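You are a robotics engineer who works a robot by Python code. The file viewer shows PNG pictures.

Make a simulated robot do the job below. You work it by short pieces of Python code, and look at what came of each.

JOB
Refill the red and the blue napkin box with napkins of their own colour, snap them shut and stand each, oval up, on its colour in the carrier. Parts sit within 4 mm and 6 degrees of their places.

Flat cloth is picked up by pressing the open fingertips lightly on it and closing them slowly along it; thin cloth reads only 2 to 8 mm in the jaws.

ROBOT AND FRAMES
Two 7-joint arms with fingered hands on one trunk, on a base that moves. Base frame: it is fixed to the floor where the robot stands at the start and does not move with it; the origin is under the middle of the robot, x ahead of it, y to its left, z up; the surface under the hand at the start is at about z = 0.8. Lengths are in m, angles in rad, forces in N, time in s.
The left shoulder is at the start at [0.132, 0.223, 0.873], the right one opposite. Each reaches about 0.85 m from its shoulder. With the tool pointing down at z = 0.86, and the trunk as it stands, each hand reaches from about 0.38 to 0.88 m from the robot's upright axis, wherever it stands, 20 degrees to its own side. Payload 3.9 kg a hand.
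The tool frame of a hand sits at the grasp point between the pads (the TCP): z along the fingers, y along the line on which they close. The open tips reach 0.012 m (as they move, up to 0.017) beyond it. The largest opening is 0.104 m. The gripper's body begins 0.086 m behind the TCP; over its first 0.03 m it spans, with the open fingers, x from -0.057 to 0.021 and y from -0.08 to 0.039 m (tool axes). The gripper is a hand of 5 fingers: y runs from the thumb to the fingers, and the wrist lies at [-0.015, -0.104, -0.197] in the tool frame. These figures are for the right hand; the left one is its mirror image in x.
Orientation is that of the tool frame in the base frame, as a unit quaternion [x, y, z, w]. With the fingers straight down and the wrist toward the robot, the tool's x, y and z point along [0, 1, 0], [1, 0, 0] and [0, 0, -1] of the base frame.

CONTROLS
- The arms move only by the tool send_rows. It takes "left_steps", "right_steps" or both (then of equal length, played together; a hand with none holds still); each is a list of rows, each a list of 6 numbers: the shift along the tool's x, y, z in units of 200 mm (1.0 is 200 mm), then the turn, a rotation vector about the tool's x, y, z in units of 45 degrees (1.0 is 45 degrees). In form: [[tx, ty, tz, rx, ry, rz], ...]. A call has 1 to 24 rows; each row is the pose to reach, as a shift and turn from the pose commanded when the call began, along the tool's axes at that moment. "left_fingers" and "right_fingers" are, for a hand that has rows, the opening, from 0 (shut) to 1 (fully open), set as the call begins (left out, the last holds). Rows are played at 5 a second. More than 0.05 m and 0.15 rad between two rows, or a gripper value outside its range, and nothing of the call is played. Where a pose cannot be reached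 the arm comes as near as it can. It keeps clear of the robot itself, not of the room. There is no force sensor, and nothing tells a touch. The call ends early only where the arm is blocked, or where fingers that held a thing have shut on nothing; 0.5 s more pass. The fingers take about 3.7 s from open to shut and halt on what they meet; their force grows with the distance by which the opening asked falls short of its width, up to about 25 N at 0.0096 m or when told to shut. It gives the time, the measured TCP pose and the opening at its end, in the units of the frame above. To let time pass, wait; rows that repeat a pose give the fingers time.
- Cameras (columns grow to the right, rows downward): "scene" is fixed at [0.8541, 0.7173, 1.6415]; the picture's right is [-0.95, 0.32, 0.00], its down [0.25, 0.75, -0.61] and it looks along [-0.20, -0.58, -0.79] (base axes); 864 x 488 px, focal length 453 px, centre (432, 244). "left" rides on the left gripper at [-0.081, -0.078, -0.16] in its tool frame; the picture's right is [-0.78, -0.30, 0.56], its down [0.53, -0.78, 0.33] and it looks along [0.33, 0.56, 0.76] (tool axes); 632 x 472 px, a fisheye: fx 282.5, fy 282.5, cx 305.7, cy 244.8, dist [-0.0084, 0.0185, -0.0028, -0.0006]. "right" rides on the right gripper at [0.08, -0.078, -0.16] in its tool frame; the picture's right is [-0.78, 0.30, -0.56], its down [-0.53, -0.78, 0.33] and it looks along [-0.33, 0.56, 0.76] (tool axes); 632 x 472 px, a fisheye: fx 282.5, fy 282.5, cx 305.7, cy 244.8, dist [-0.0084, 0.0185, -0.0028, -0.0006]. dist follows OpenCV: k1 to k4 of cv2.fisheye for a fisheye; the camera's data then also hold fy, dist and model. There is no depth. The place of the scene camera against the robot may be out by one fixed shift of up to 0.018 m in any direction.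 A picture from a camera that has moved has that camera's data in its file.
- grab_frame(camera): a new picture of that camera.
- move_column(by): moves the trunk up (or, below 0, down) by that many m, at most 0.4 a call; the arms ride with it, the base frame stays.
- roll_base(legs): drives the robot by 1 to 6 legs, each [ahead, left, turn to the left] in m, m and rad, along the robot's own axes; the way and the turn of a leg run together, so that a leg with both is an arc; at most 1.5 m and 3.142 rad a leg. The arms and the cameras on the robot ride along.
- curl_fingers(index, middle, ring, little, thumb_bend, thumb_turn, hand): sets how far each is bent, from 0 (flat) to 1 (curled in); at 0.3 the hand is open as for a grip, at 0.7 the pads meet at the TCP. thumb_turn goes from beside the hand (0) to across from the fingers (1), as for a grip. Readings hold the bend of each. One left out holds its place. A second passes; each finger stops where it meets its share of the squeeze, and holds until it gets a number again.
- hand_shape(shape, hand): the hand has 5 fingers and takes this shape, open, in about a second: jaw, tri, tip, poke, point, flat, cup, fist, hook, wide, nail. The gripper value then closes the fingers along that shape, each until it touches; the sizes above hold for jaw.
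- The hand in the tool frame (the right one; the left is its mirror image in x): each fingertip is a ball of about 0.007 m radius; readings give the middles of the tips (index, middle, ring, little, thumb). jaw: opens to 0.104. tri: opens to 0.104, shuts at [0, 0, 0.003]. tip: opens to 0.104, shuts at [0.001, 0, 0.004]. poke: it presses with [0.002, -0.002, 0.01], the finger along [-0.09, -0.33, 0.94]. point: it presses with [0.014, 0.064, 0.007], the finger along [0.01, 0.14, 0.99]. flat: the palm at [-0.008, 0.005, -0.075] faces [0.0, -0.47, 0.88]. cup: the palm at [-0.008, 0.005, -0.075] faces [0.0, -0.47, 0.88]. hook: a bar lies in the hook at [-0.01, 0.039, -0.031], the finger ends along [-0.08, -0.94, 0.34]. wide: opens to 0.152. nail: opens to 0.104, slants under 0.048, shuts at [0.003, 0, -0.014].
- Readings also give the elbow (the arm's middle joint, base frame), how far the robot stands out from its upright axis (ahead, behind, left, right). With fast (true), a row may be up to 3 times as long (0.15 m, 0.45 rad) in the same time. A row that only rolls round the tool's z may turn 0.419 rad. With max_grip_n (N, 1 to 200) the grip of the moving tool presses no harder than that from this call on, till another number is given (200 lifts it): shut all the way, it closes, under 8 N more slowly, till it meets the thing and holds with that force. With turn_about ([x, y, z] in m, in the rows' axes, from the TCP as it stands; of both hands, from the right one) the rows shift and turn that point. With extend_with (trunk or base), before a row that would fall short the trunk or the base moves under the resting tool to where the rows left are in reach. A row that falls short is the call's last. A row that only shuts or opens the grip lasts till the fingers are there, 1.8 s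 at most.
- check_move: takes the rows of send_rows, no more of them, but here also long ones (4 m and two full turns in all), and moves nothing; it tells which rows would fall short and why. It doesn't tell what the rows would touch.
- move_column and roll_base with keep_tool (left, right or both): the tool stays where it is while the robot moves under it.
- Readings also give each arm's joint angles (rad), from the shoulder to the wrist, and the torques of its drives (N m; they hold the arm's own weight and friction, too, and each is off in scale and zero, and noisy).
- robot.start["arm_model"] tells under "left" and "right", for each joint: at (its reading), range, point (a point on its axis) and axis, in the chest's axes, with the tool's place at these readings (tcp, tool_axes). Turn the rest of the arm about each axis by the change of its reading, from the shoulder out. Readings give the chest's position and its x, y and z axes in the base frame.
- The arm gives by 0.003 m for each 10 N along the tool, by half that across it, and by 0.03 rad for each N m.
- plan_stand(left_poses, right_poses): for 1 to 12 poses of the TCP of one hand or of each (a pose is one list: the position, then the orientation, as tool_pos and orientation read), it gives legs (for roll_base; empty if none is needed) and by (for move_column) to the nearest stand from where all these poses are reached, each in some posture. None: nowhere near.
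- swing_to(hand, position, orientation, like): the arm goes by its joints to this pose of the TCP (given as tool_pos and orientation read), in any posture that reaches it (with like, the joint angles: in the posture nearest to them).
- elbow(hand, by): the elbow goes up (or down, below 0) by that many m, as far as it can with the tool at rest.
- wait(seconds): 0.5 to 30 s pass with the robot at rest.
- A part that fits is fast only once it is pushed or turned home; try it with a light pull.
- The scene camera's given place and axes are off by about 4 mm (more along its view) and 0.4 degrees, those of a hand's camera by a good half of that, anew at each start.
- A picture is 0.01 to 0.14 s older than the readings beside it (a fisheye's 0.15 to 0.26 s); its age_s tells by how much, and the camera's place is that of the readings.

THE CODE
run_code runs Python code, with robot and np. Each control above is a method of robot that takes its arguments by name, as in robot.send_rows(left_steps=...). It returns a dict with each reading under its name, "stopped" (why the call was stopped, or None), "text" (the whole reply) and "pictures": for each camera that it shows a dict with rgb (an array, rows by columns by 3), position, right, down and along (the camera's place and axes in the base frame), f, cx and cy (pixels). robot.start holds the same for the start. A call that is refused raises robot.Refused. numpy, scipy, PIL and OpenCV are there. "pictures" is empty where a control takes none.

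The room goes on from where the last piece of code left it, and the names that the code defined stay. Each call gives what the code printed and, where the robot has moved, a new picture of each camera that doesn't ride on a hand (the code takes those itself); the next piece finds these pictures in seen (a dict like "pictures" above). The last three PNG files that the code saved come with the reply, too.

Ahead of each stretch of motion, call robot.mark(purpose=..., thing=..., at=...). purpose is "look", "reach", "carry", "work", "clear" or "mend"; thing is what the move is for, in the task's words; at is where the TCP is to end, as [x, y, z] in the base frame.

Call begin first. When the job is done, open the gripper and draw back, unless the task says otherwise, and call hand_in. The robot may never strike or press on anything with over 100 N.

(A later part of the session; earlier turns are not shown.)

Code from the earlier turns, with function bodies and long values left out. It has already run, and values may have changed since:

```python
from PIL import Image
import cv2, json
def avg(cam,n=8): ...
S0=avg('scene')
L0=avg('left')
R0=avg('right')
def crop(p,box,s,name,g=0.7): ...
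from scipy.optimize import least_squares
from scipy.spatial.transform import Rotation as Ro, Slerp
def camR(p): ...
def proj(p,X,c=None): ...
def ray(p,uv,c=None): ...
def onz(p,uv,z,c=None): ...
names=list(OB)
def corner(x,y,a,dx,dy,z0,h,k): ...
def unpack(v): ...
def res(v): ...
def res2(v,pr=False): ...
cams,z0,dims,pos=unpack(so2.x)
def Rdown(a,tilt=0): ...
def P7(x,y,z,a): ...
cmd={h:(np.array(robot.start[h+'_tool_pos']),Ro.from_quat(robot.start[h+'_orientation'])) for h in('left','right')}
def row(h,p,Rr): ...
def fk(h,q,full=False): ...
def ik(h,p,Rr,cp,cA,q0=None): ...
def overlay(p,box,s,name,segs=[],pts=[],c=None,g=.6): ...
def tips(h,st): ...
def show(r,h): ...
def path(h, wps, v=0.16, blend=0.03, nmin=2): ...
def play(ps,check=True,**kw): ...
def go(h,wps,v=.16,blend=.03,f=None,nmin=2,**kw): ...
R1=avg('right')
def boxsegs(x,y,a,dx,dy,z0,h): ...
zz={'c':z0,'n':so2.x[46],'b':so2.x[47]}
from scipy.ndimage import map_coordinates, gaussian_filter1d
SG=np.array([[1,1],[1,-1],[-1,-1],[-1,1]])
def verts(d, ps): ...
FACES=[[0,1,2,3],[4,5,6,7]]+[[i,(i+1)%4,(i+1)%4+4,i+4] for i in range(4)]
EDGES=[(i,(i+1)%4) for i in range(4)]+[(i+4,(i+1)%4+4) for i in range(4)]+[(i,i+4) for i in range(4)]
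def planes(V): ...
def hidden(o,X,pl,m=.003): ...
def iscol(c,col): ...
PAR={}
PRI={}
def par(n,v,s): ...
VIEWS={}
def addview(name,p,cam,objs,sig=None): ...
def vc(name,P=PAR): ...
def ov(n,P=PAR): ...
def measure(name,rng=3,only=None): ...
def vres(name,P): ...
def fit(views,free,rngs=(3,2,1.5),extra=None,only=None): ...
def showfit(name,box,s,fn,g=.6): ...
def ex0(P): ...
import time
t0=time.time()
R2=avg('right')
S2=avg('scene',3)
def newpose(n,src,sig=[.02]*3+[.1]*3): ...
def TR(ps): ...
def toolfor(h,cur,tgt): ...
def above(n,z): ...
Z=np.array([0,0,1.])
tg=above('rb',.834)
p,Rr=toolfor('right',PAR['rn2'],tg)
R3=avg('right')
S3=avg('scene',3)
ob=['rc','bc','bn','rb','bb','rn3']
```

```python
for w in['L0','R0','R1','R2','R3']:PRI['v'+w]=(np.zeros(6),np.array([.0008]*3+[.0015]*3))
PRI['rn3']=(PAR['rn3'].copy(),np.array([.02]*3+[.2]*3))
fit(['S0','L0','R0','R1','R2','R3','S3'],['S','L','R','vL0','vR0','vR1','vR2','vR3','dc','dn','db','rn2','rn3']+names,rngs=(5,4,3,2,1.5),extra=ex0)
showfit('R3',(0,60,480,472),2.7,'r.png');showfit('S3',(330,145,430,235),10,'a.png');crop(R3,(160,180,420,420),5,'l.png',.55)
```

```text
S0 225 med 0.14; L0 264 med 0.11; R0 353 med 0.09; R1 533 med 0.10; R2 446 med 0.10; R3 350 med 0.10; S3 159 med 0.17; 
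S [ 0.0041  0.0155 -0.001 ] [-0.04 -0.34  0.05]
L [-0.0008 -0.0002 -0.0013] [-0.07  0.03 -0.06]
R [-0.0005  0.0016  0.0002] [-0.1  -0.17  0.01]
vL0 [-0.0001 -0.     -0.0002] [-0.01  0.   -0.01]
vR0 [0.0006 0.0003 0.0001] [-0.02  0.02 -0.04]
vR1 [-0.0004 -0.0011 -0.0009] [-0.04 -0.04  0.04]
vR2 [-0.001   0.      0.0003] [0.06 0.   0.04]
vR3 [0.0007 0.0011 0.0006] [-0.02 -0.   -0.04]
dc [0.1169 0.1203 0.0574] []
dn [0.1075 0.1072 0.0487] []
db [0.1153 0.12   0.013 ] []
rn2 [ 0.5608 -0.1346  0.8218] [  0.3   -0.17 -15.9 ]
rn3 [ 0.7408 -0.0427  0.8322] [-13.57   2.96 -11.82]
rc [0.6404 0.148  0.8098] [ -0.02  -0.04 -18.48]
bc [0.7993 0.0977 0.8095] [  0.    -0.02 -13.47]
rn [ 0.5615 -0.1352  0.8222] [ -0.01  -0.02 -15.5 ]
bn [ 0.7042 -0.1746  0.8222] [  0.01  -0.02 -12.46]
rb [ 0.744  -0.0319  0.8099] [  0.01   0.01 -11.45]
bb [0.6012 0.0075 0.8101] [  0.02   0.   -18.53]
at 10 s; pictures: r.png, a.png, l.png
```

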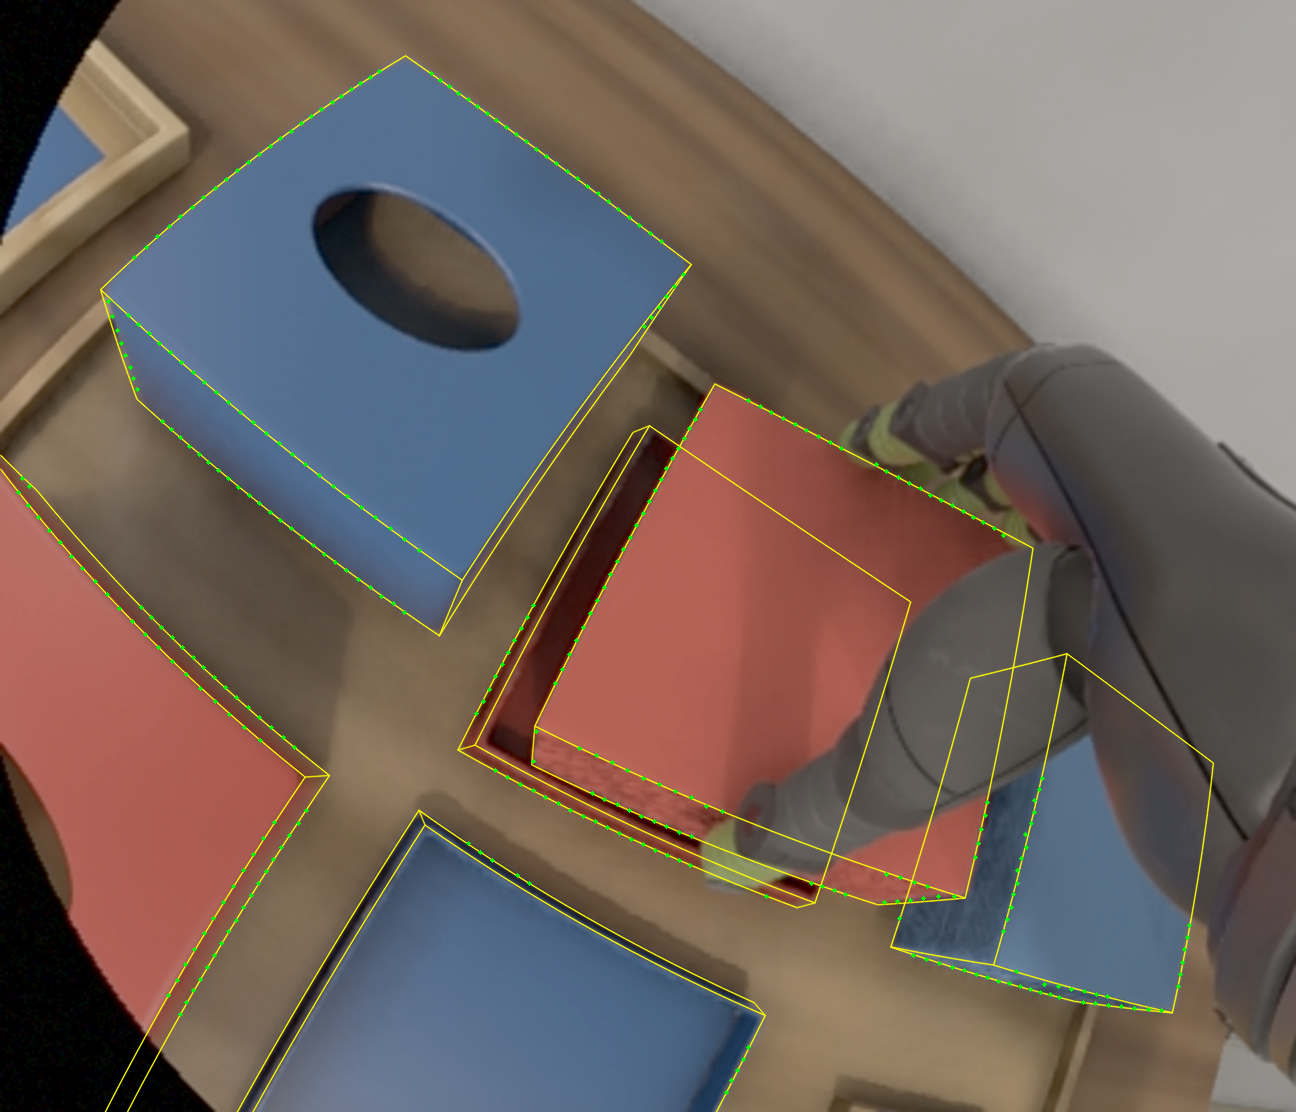

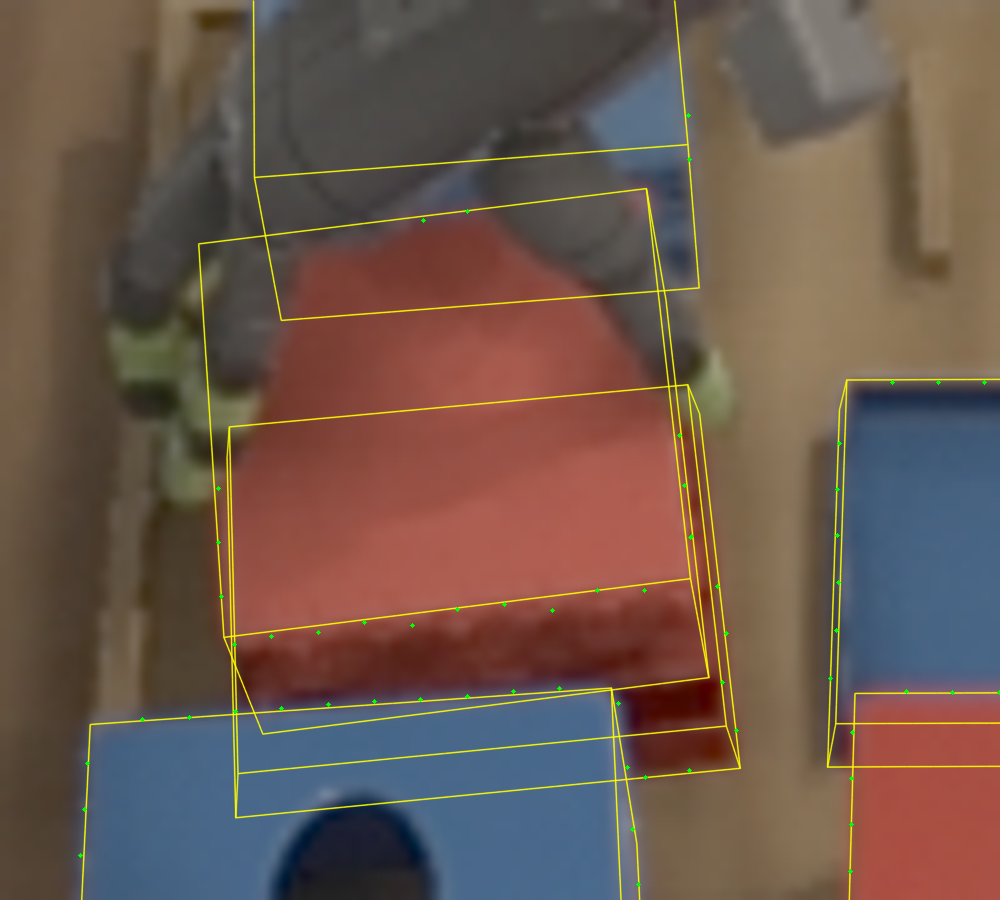

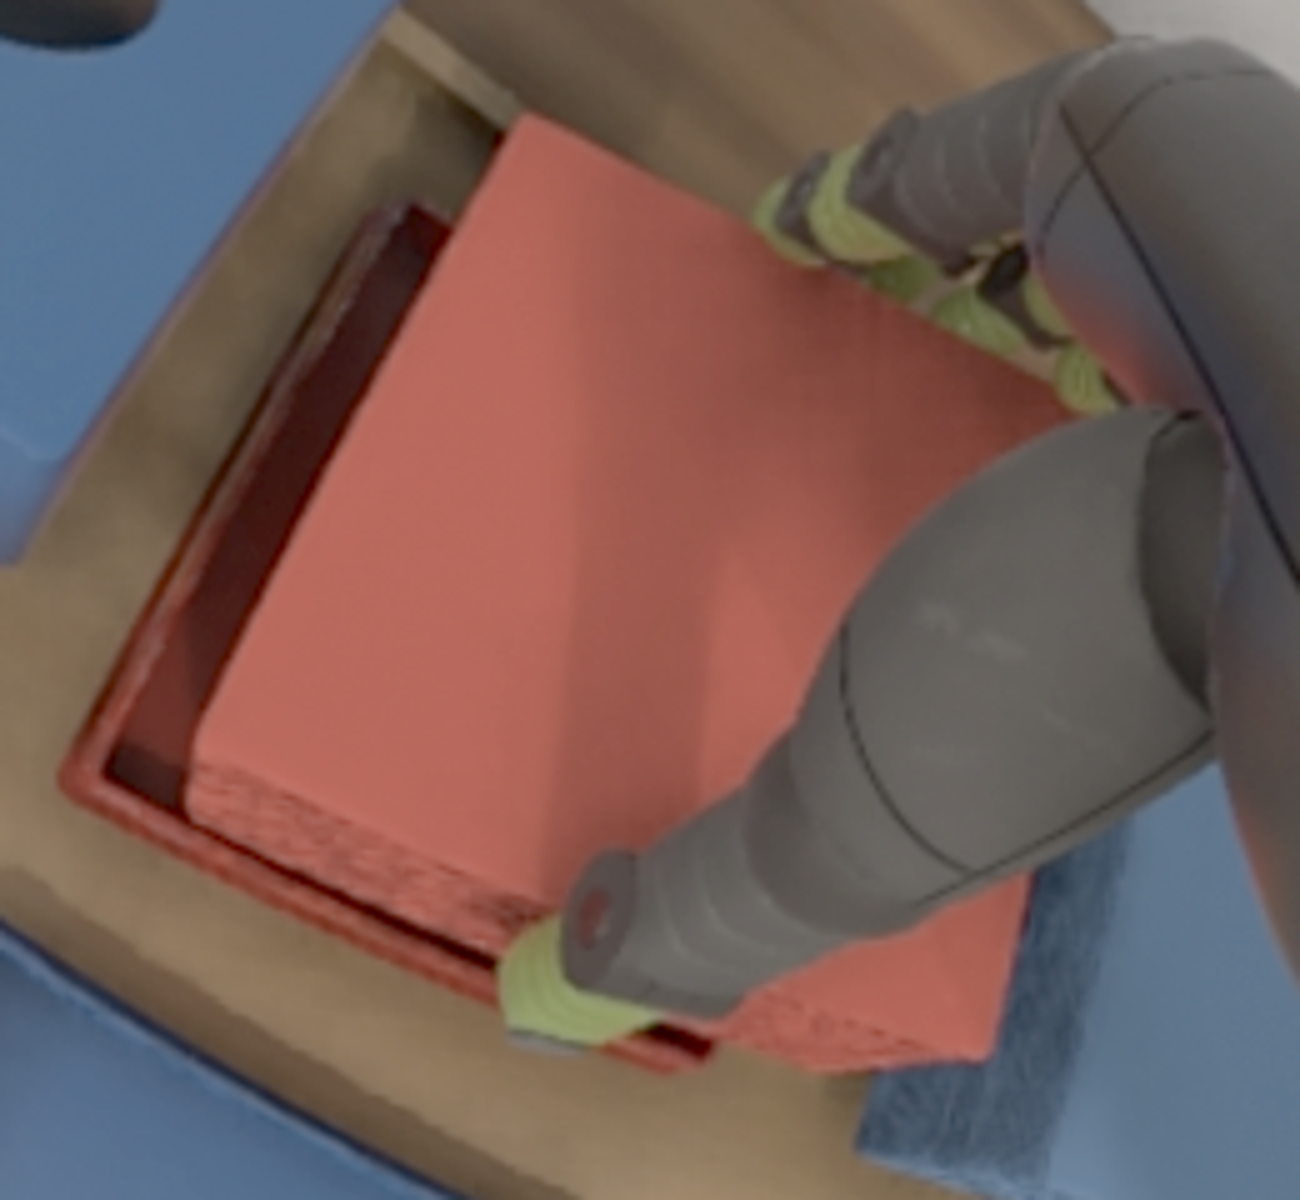

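```python
def rel(n,m):
    (p0,r0),(p1,r1)=TR(PAR[m]),TR(PAR[n])
    print(n,'in',m,(r0.inv().apply(p1-p0)*1000).round(2),'mm',np.degrees((r0.inv()*r1).as_euler('xyz')).round(2),'deg')
rel('rn3','rb')
tg=above('rb',.8195);tg[3]=np.radians(-5);p,Rr=toolfor('right',PAR['rn3'],tg)
r=go('right',[(p,Rr)],v=.1,nmin=3)
R4=avg('right');S4=avg('scene',3)
newpose('rn4',tg);par('rb4',PAR['rb'],[.003,.003,.0001,.0005,.0005,.03]);ob=['rc','bc','bn','rb4','bb','rn4']
HS=[.0008]*3+[.0015]*3
addview('R4',R4,'R',ob,HS);addview('S4',S4,'S',ob)
fit(['R4','S4'],['vR4','rn4','rb4'],rngs=(6,5,3,2,1.5));rel('rn4','rb4');rel('rb4','rb')
showfit('R4',(0,60,480,472),2.7,'r.png');showfit('S4',(330,145,430,235),10,'a.png')
```

```text
rn3 in rb [ -0.95 -11.12  22.28] mm [-13.57   2.95  -0.37] deg
right stop None t 11.8 pos [0.745, -0.0255, 0.8627] cmd [ 0.744  -0.0275  0.8589] yaw -11.21 roterr [ 0.32 -0.01  0.  ] w 0.1042
  q [2.356, 0.236, -1.538, 1.171, -1.897, 1.384, -1.939] tau [19.49, 0.67, 6.89, -1.76, -0.7, -0.44, -0.07] chest [0.0993, 0.0017, 0.889]
  tips [[0.0062, 0.0596, 0.0031], [-0.011, 0.059, 0.0038], [-0.0276, 0.0578, -0.0001], [-0.0439, 0.0529, -0.0171], [0.0002, -0.0613, 0.0013]] bend [0.3, 0.3, 0.31, 0.36, 0.33, 0.97]
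right 2.7769146016331367
scene 0.5379753904911917
R4 300 med 0.09; S4 163 med 0.16; 
vR4 [-0.0014 -0.0001  0.0016] [-0.06  0.04 -0.04]
rn4 [ 0.7444 -0.0291  0.8178] [ -4.04   0.42 -11.31]
rb4 [ 0.7441 -0.0309  0.8099] [  0.01   0.01 -11.34]
rn4 in rb4 [-0.08  1.81  7.91] mm [-4.05  0.41  0.03] deg
rb4 in rb [-0.07  1.08 -0.  ] mm [-0.   -0.    0.11] deg
at 12 s; pictures: scene, r.png, a.png
```

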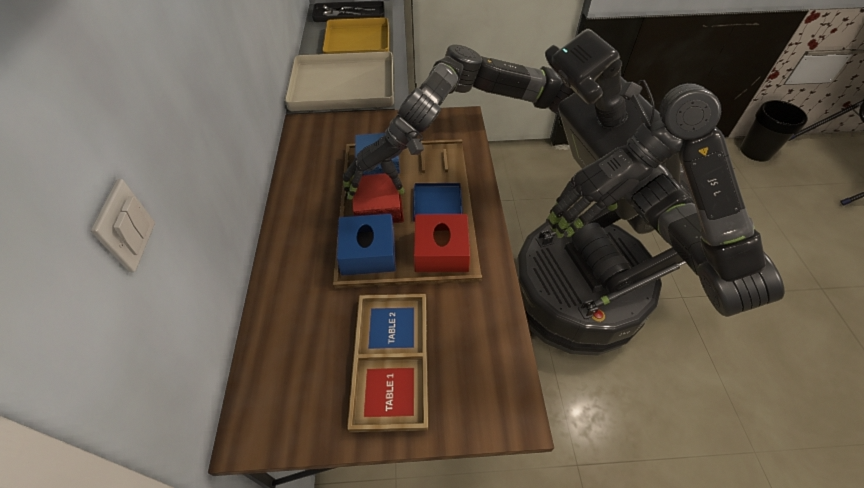

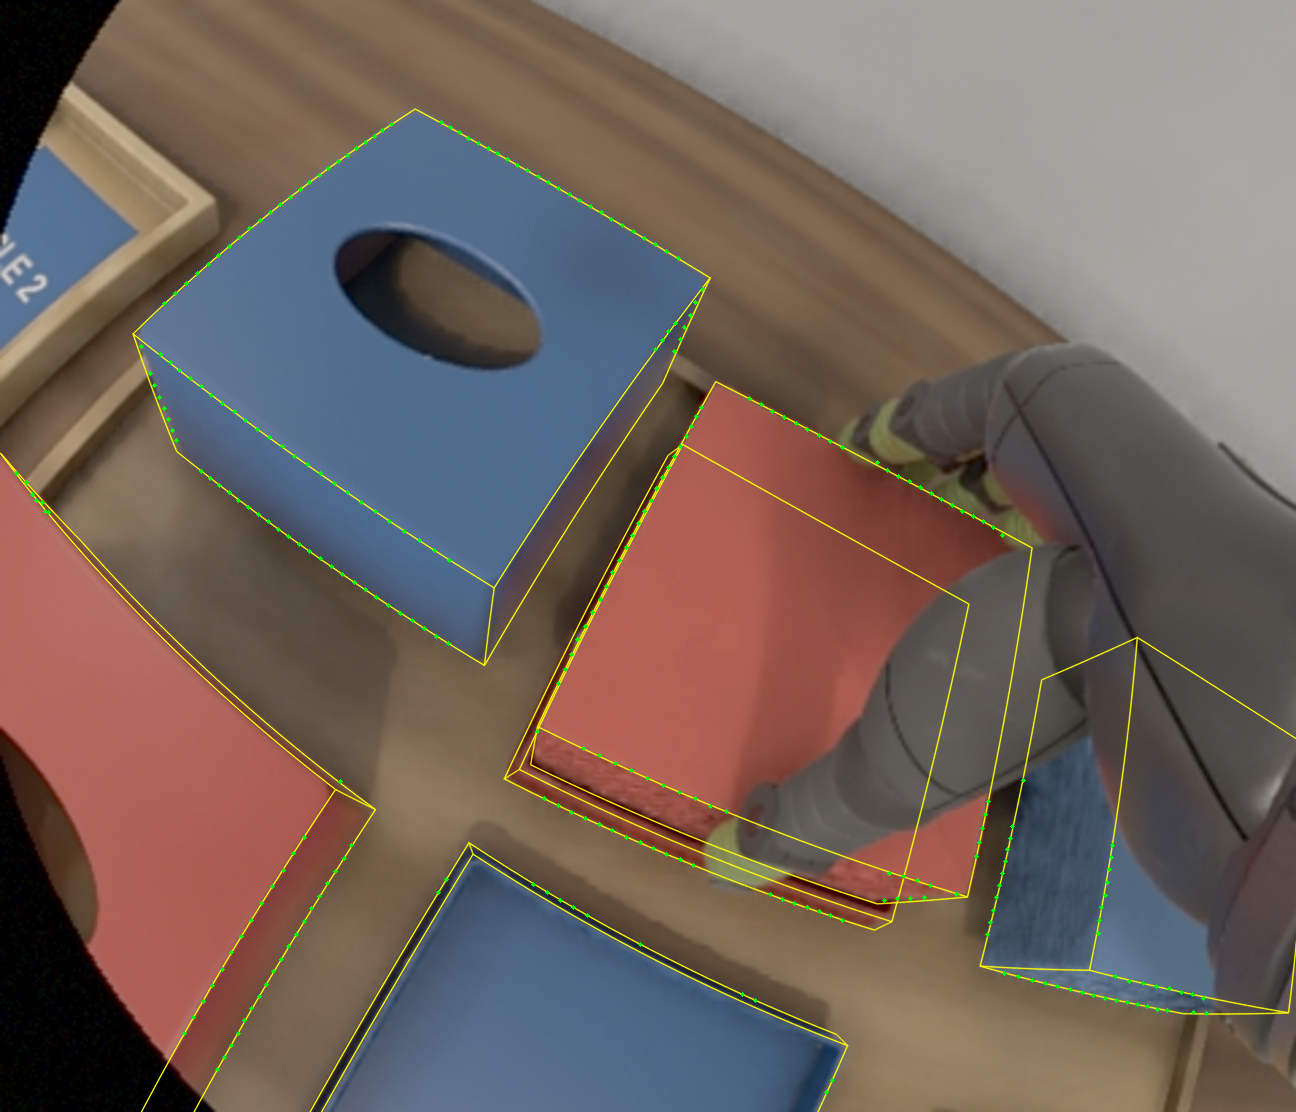

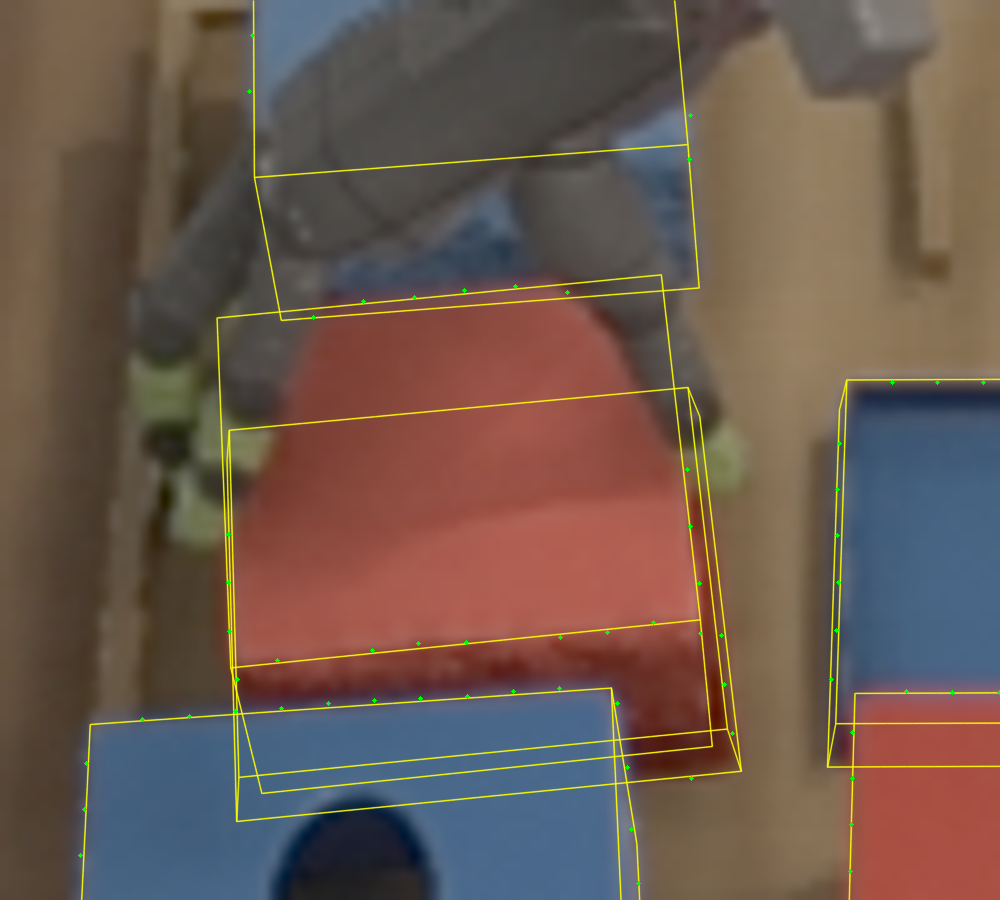

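```python
tg=above('rb4',.8130);p,Rr=toolfor('right',PAR['rn4'],tg)
r=go('right',[(p,Rr)],v=.08,nmin=2)
robot.mark(purpose='clear',thing='red napkins',at=[float(x) for x in p+.05*Z])
r=play({'right':[cmd['right']]*2},right_fingers=.86)
R5=avg('right');S5=avg('scene',3)
newpose('rn5',tg);par('rb5',PAR['rb4'],[.003,.003,.0001,.0005,.0005,.03]);par('bn5',PAR['bn'],[.003,.003,.001,.01,.01,.03]);ob=['rc','bc','bn5','rb5','bb','rn5']
addview('R5',R5,'R',ob,HS);addview('S5',S5,'S',ob)
fit(['R5','S5'],['vR5','rn5','rb5','bn5'],rngs=(6,5,3,2,1.5));rel('rn5','rb5');rel('rb5','rb');rel('bn5','bn')
showfit('R5',(0,60,480,472),2.7,'r.png');showfit('S5',(330,145,430,235),10,'a.png')
```

```text
right stop None t 12.8 pos [0.7434, -0.0302, 0.8573] cmd [ 0.7429 -0.0321  0.8541] yaw -11.56 roterr [-0.   -0.03 -0.09] w 0.1039
  q [2.334, 0.295, -1.524, 1.244, -1.911, 1.337, -1.887] tau [18.15, 0.47, 7.19, -1.08, -0.81, -0.63, 0.0] chest [0.0992, 0.0018, 0.889]
  tips [[0.0062, 0.0596, 0.0031], [-0.011, 0.059, 0.0038], [-0.0267, 0.0577, 0.0002], [-0.0432, 0.0543, -0.0164], [-0.0008, -0.0603, 0.0008]] bend [0.3, 0.3, 0.31, 0.34, 0.33, 0.97]
right stop None t 14.3 pos [0.7434, -0.0306, 0.8573] cmd [ 0.7429 -0.0321  0.8541] yaw -11.56 roterr [-0.   -0.03 -0.09] w 0.1294
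  q [2.334, 0.295, -1.524, 1.244, -1.911, 1.337, -1.887] tau [18.11, -0.03, 6.9, -1.51, -0.66, -0.46, -0.05] chest [0.0992, 0.0017, 0.889]
  tips [[0.0061, 0.0724, -0.0049], [-0.0115, 0.0716, -0.0037], [-0.0269, 0.0738, -0.0076], [-0.0428, 0.0696, -0.028], [0.0006, -0.0726, -0.0054]] bend [0.22, 0.23, 0.21, 0.14, 0.0, 1.0]
right 2.35234171229876
scene 0.5376633696165689
R5 327 med 0.08; S5 175 med 0.17; 
vR5 [-0.0006 -0.0007  0.0005] [-0.01  0.04  0.07]
rn5 [ 0.7424 -0.0305  0.8122] [  0.37   0.18 -11.03]
rb5 [ 0.7442 -0.0303  0.8099] [  0.01   0.01 -11.35]
bn5 [ 0.7041 -0.174   0.8226] [  0.32  -0.01 -12.49]
rn5 in rb5 [-1.73 -0.58  2.33] mm [0.36 0.17 0.32] deg
rb5 in rb [-0.11  1.65 -0.  ] mm [ 0.   -0.    0.11] deg
bn5 in bn [-0.16  0.57  0.44] mm [ 0.31  0.02 -0.03] deg
at 14 s; pictures: scene, r.png, a.png
```

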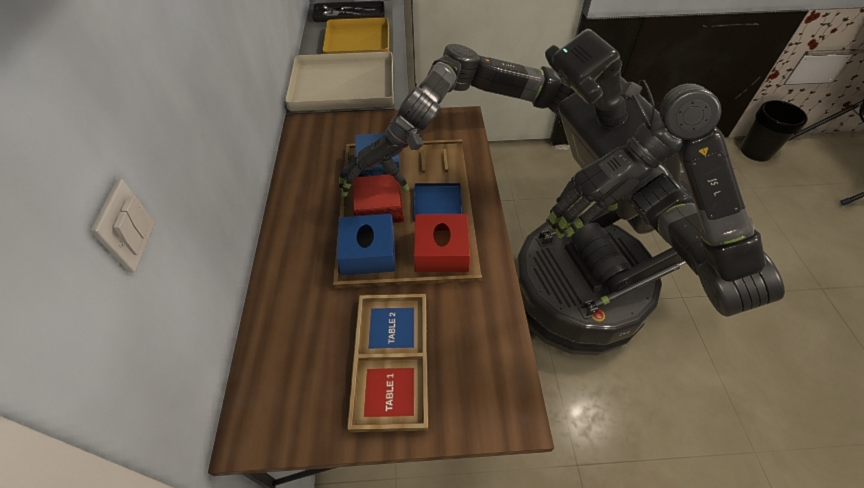

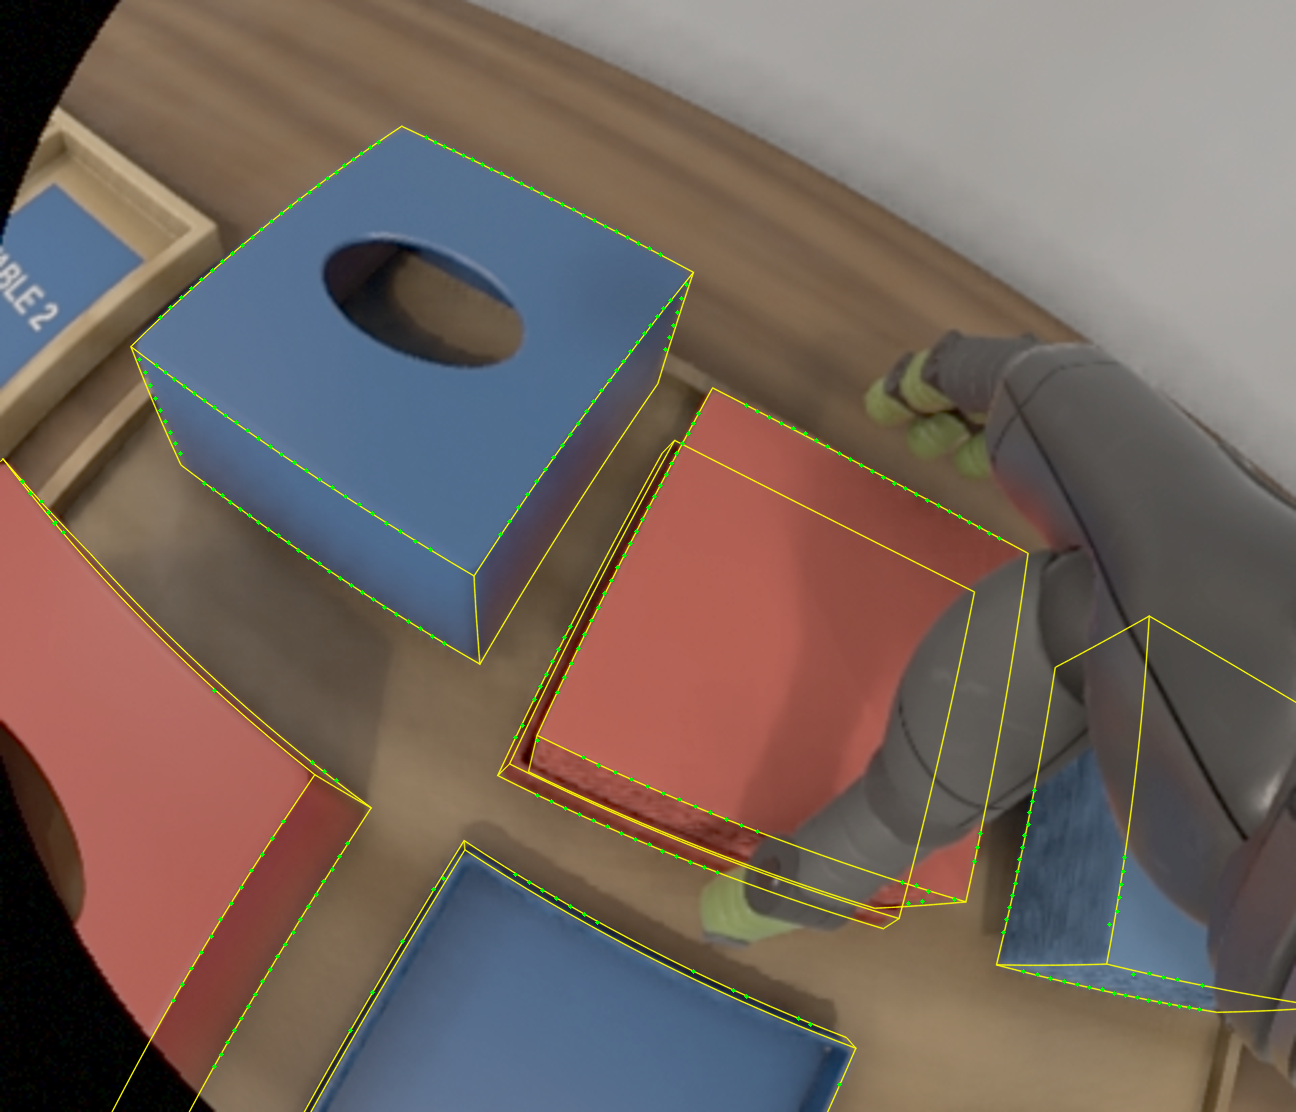

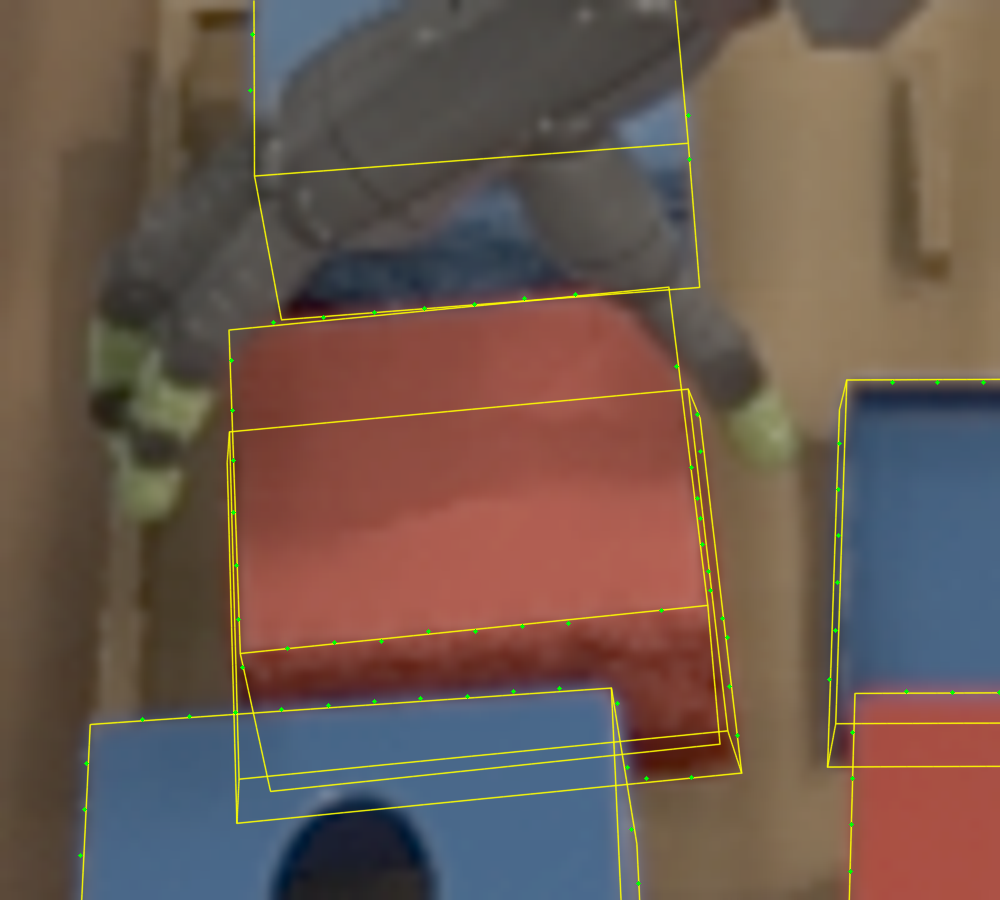

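```python
def grasp_pose(h,n,depth,off,roll,pitch=0):
    ps=PAR[n];a=ps[5];s=1 if h=='right' else -1
    ex=np.array([np.cos(a),np.sin(a),0]);ey=np.array([-np.sin(a),np.cos(a),0])
    return ps[:3]+Z*(PAR['d'+n[1]][2]-depth)+ey*off*s+ex*.001,Ro.from_rotvec(ex*np.radians(roll)*s)*Ro.from_rotvec(ey*np.radians(pitch))*Rdown(np.degrees(a))
p,Rr=grasp_pose('right','bn',.016,.009,13)
print(p,np.degrees((Rr*cmd['right'][1].inv()).as_rotvec()))
robot.mark(purpose='reach',thing='blue napkins',at=[float(x) for x in p])
c0=cmd['right'][0]
r=go('right',[([c0[0],c0[1],.905],cmd['right'][1]),([p[0],p[1],.905],Rr),(p,Rr)],v=.15,blend=.03)
R6=avg('right');S6=avg('scene',3)
ob=['rc','bc','bn','rb5','bb','rn5']
addview('R6',R6,'R',ob,HS);addview('S6',S6,'S',ob)
fit(['R6','S6'],['vR6','rn5','rb5'],rngs=(4,3,2,1.5));rel('rn5','rb5')
showfit('R6',(0,60,480,472),2.7,'r.png')
```

```text
[ 0.7071 -0.166   0.8548] [ 1.3492  3.1724 -0.9682]
right stop None t 16.8 pos [0.7081, -0.1658, 0.8562] cmd [ 0.7071 -0.166   0.8548] yaw -12.54 roterr [ 0.03 -0.37 -0.08] w 0.1292
  q [2.332, 0.665, -1.491, 1.496, -1.824, 1.365, -1.993] tau [16.32, -1.98, 7.47, -1.54, -0.52, -0.48, -0.1] chest [0.0989, 0.0007, 0.8891]
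  tips [[0.0061, 0.0724, -0.0049], [-0.0115, 0.0716, -0.0037], [-0.0269, 0.0738, -0.0076], [-0.0428, 0.0696, -0.028], [0.0006, -0.0726, -0.0054]] bend [0.22, 0.23, 0.21, 0.14, 0.0, 1.0]
right 2.9972976747179407
scene 0.5375267374376954
R6 335 med 0.08; S6 189 med 0.13; 
vR6 [-0.0012  0.0009 -0.0006] [-0.04  0.02 -0.  ]
rn5 [ 0.7422 -0.0311  0.8126] [  0.32   0.31 -11.  ]
rb5 [ 0.7442 -0.0303  0.8099] [  0.01   0.01 -11.22]
rn5 in rb5 [-1.76 -1.15  2.66] mm [0.31 0.3  0.22] deg
at 17 s; pictures: scene, r.png
```

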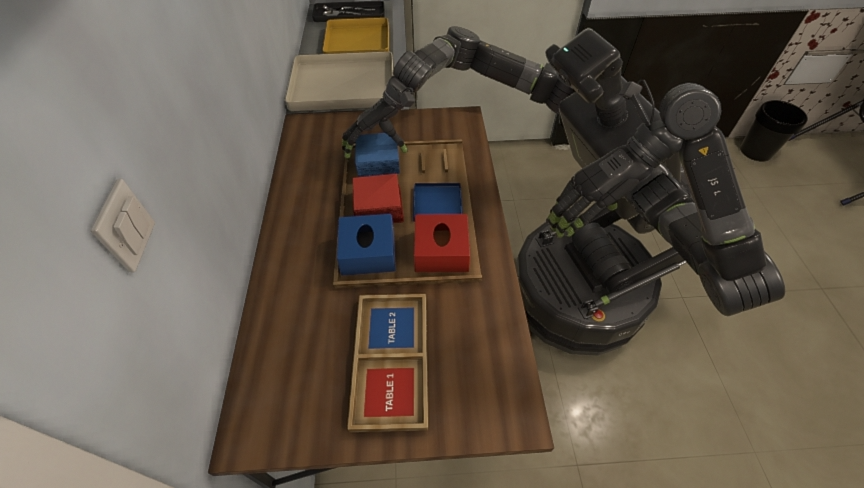

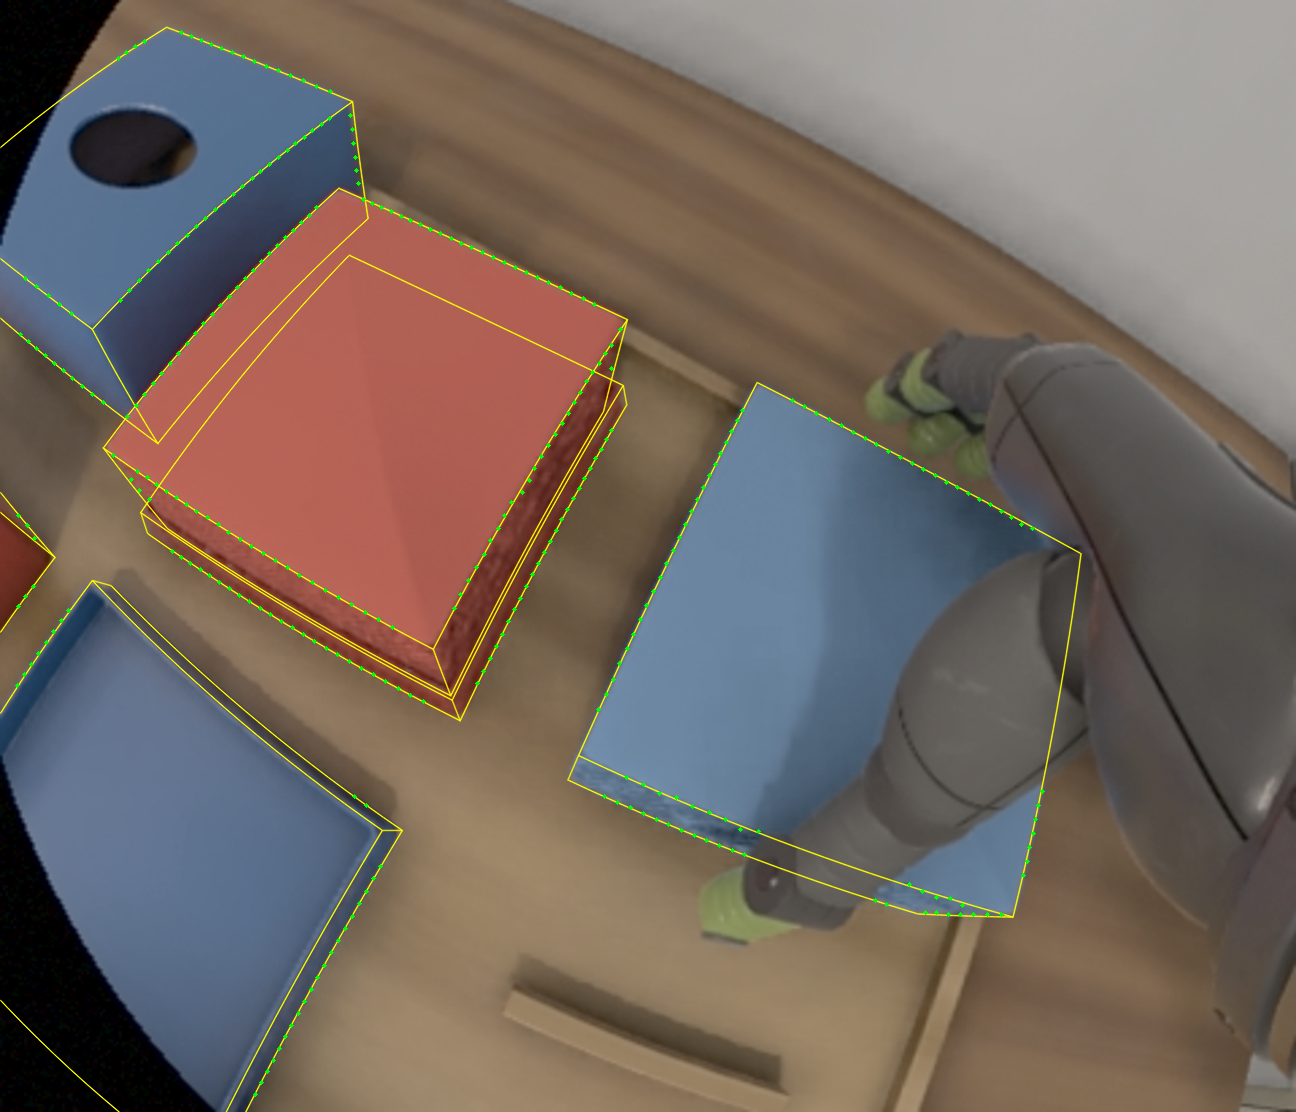

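```python
r=play({'right':[cmd['right']]*5},right_fingers=.58,max_grip_n=16)
R7=avg('right');S7=avg('scene',3)
newpose('bn7',PAR['bn']);ob=['rc','bc','bn7','rb5','bb','rn5']
addview('R7',R7,'R',ob,HS);addview('S7',S7,'S',ob)
fit(['R7','S7'],['vR7','bn7'],rngs=(6,4,3,2,1.5));rel('bn7','bn')
showfit('R7',(0,60,480,472),2.7,'r.png')
```

```text
right stop None t 18.8 pos [0.7077, -0.1641, 0.8573] cmd [ 0.7071 -0.166   0.8548] yaw -12.54 roterr [ 0.03 -0.37 -0.08] w 0.1063
  q [2.334, 0.663, -1.489, 1.491, -1.82, 1.367, -1.995] tau [14.56, -1.3, 5.89, -1.03, -0.49, -0.35, -0.07] chest [0.0998, 0.0003, 0.8904]
  tips [[0.0059, 0.0622, 0.0002], [-0.0114, 0.0587, 0.0025], [-0.027, 0.0576, -0.0001], [-0.0422, 0.0595, -0.0207], [-0.0003, -0.063, -0.0004]] bend [0.28, 0.3, 0.32, 0.28, 0.26, 0.97]
right 4.231438706930768
scene 0.5370524745956056
R7 335 med 0.12; S7 187 med 0.15; 
vR7 [-0.0008 -0.0005  0.0002] [-0.12 -0.03 -0.07]
bn7 [ 0.7057 -0.1742  0.822 ] [ -0.06  -0.25 -14.17]
bn7 in bn [ 1.44  0.71 -0.15] mm [-0.08 -0.23 -1.71] deg
at 19 s; pictures: scene, r.png
```

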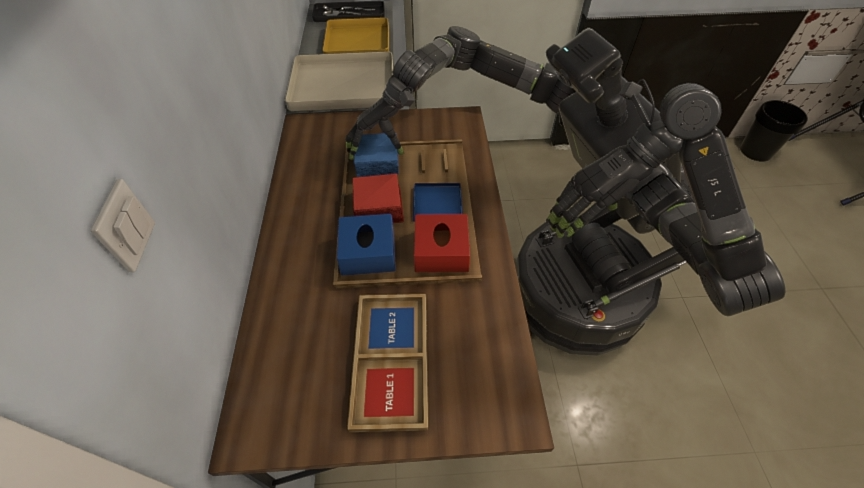

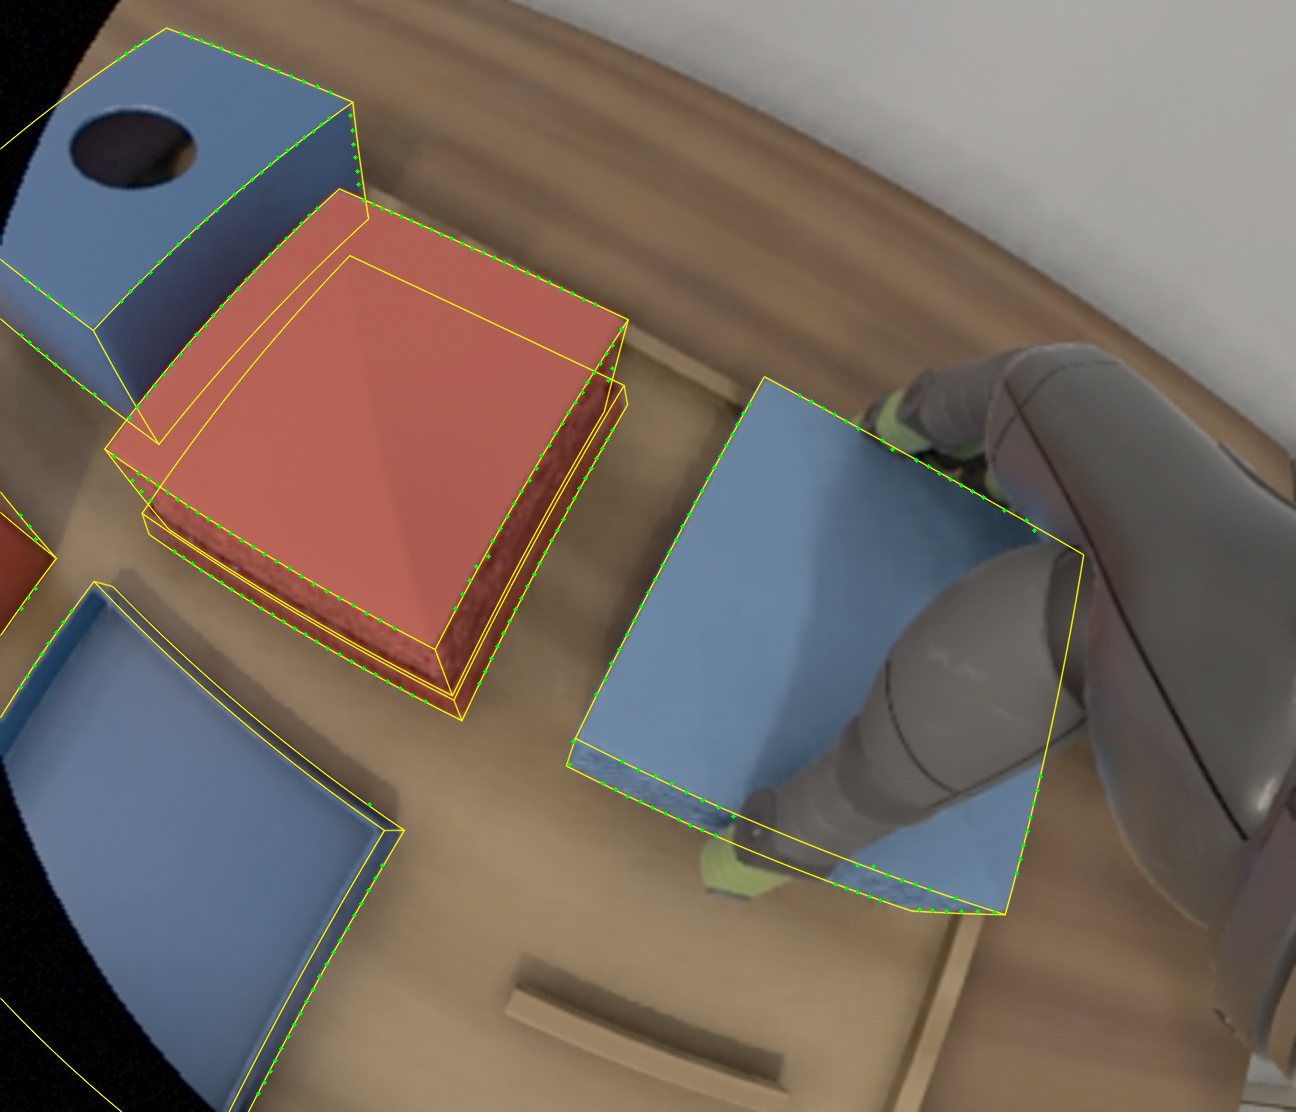

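```python
tg=above('bb',.838);p,Rr=toolfor('right',PAR['bn7'],tg)
robot.mark(purpose='carry',thing='blue napkins',at=[float(x) for x in p-.025*Z])
r=go('right',[(cmd['right'][0]+.066*Z+[-.01,.003,0],cmd['right'][1]),(p+.05*Z,Rr),(p,Rr)],v=.15,blend=.04)
R8=avg('right');S8=avg('scene',3)
newpose('bn8',tg,[.02]*3+[.2]*3);ob=['rc','bc','bn8','rb5','bb','rn5']
addview('R8',R8,'R',ob,HS);addview('S8',S8,'S',ob)
fit(['R8','S8'],['vR8','bn8'],rngs=(8,6,4,3,2,1.5));rel('bn8','bb')
showfit('R8',(0,60,480,472),2.7,'r.png');showfit('S8',(320,115,500,295),6,'a.png')
```

```text
right stop None t 21.7 pos [0.6026, 0.0147, 0.8731] cmd [0.6033 0.0155 0.8708] yaw -16.43 roterr [-0.01 -0.16  0.38] w 0.1047
  q [2.461, 0.312, -1.492, 1.677, -1.799, 1.595, -1.422] tau [15.1, 0.81, 7.09, -2.75, -0.84, -0.17, -0.12] chest [0.0996, 0.0007, 0.8891]
  tips [[0.0065, 0.0599, 0.0017], [-0.0114, 0.0587, 0.0025], [-0.0266, 0.0569, 0.0004], [-0.0429, 0.0568, -0.019], [-0.0003, -0.063, -0.0004]] bend [0.3, 0.31, 0.32, 0.31, 0.33, 0.97]
right 3.134240985327725
scene 0.537760350545078
R8 410 med 0.10; S8 162 med 0.19; 
vR8 [-0.0008 -0.0005  0.0013] [-0.05 -0.03  0.06]
bn8 [0.6009 0.0081 0.8376] [  2.07   0.23 -18.57]
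bn8 in bb [-0.51  0.51 27.56] mm [ 2.06  0.23 -0.04] deg
at 22 s; pictures: scene, r.png, a.png
```

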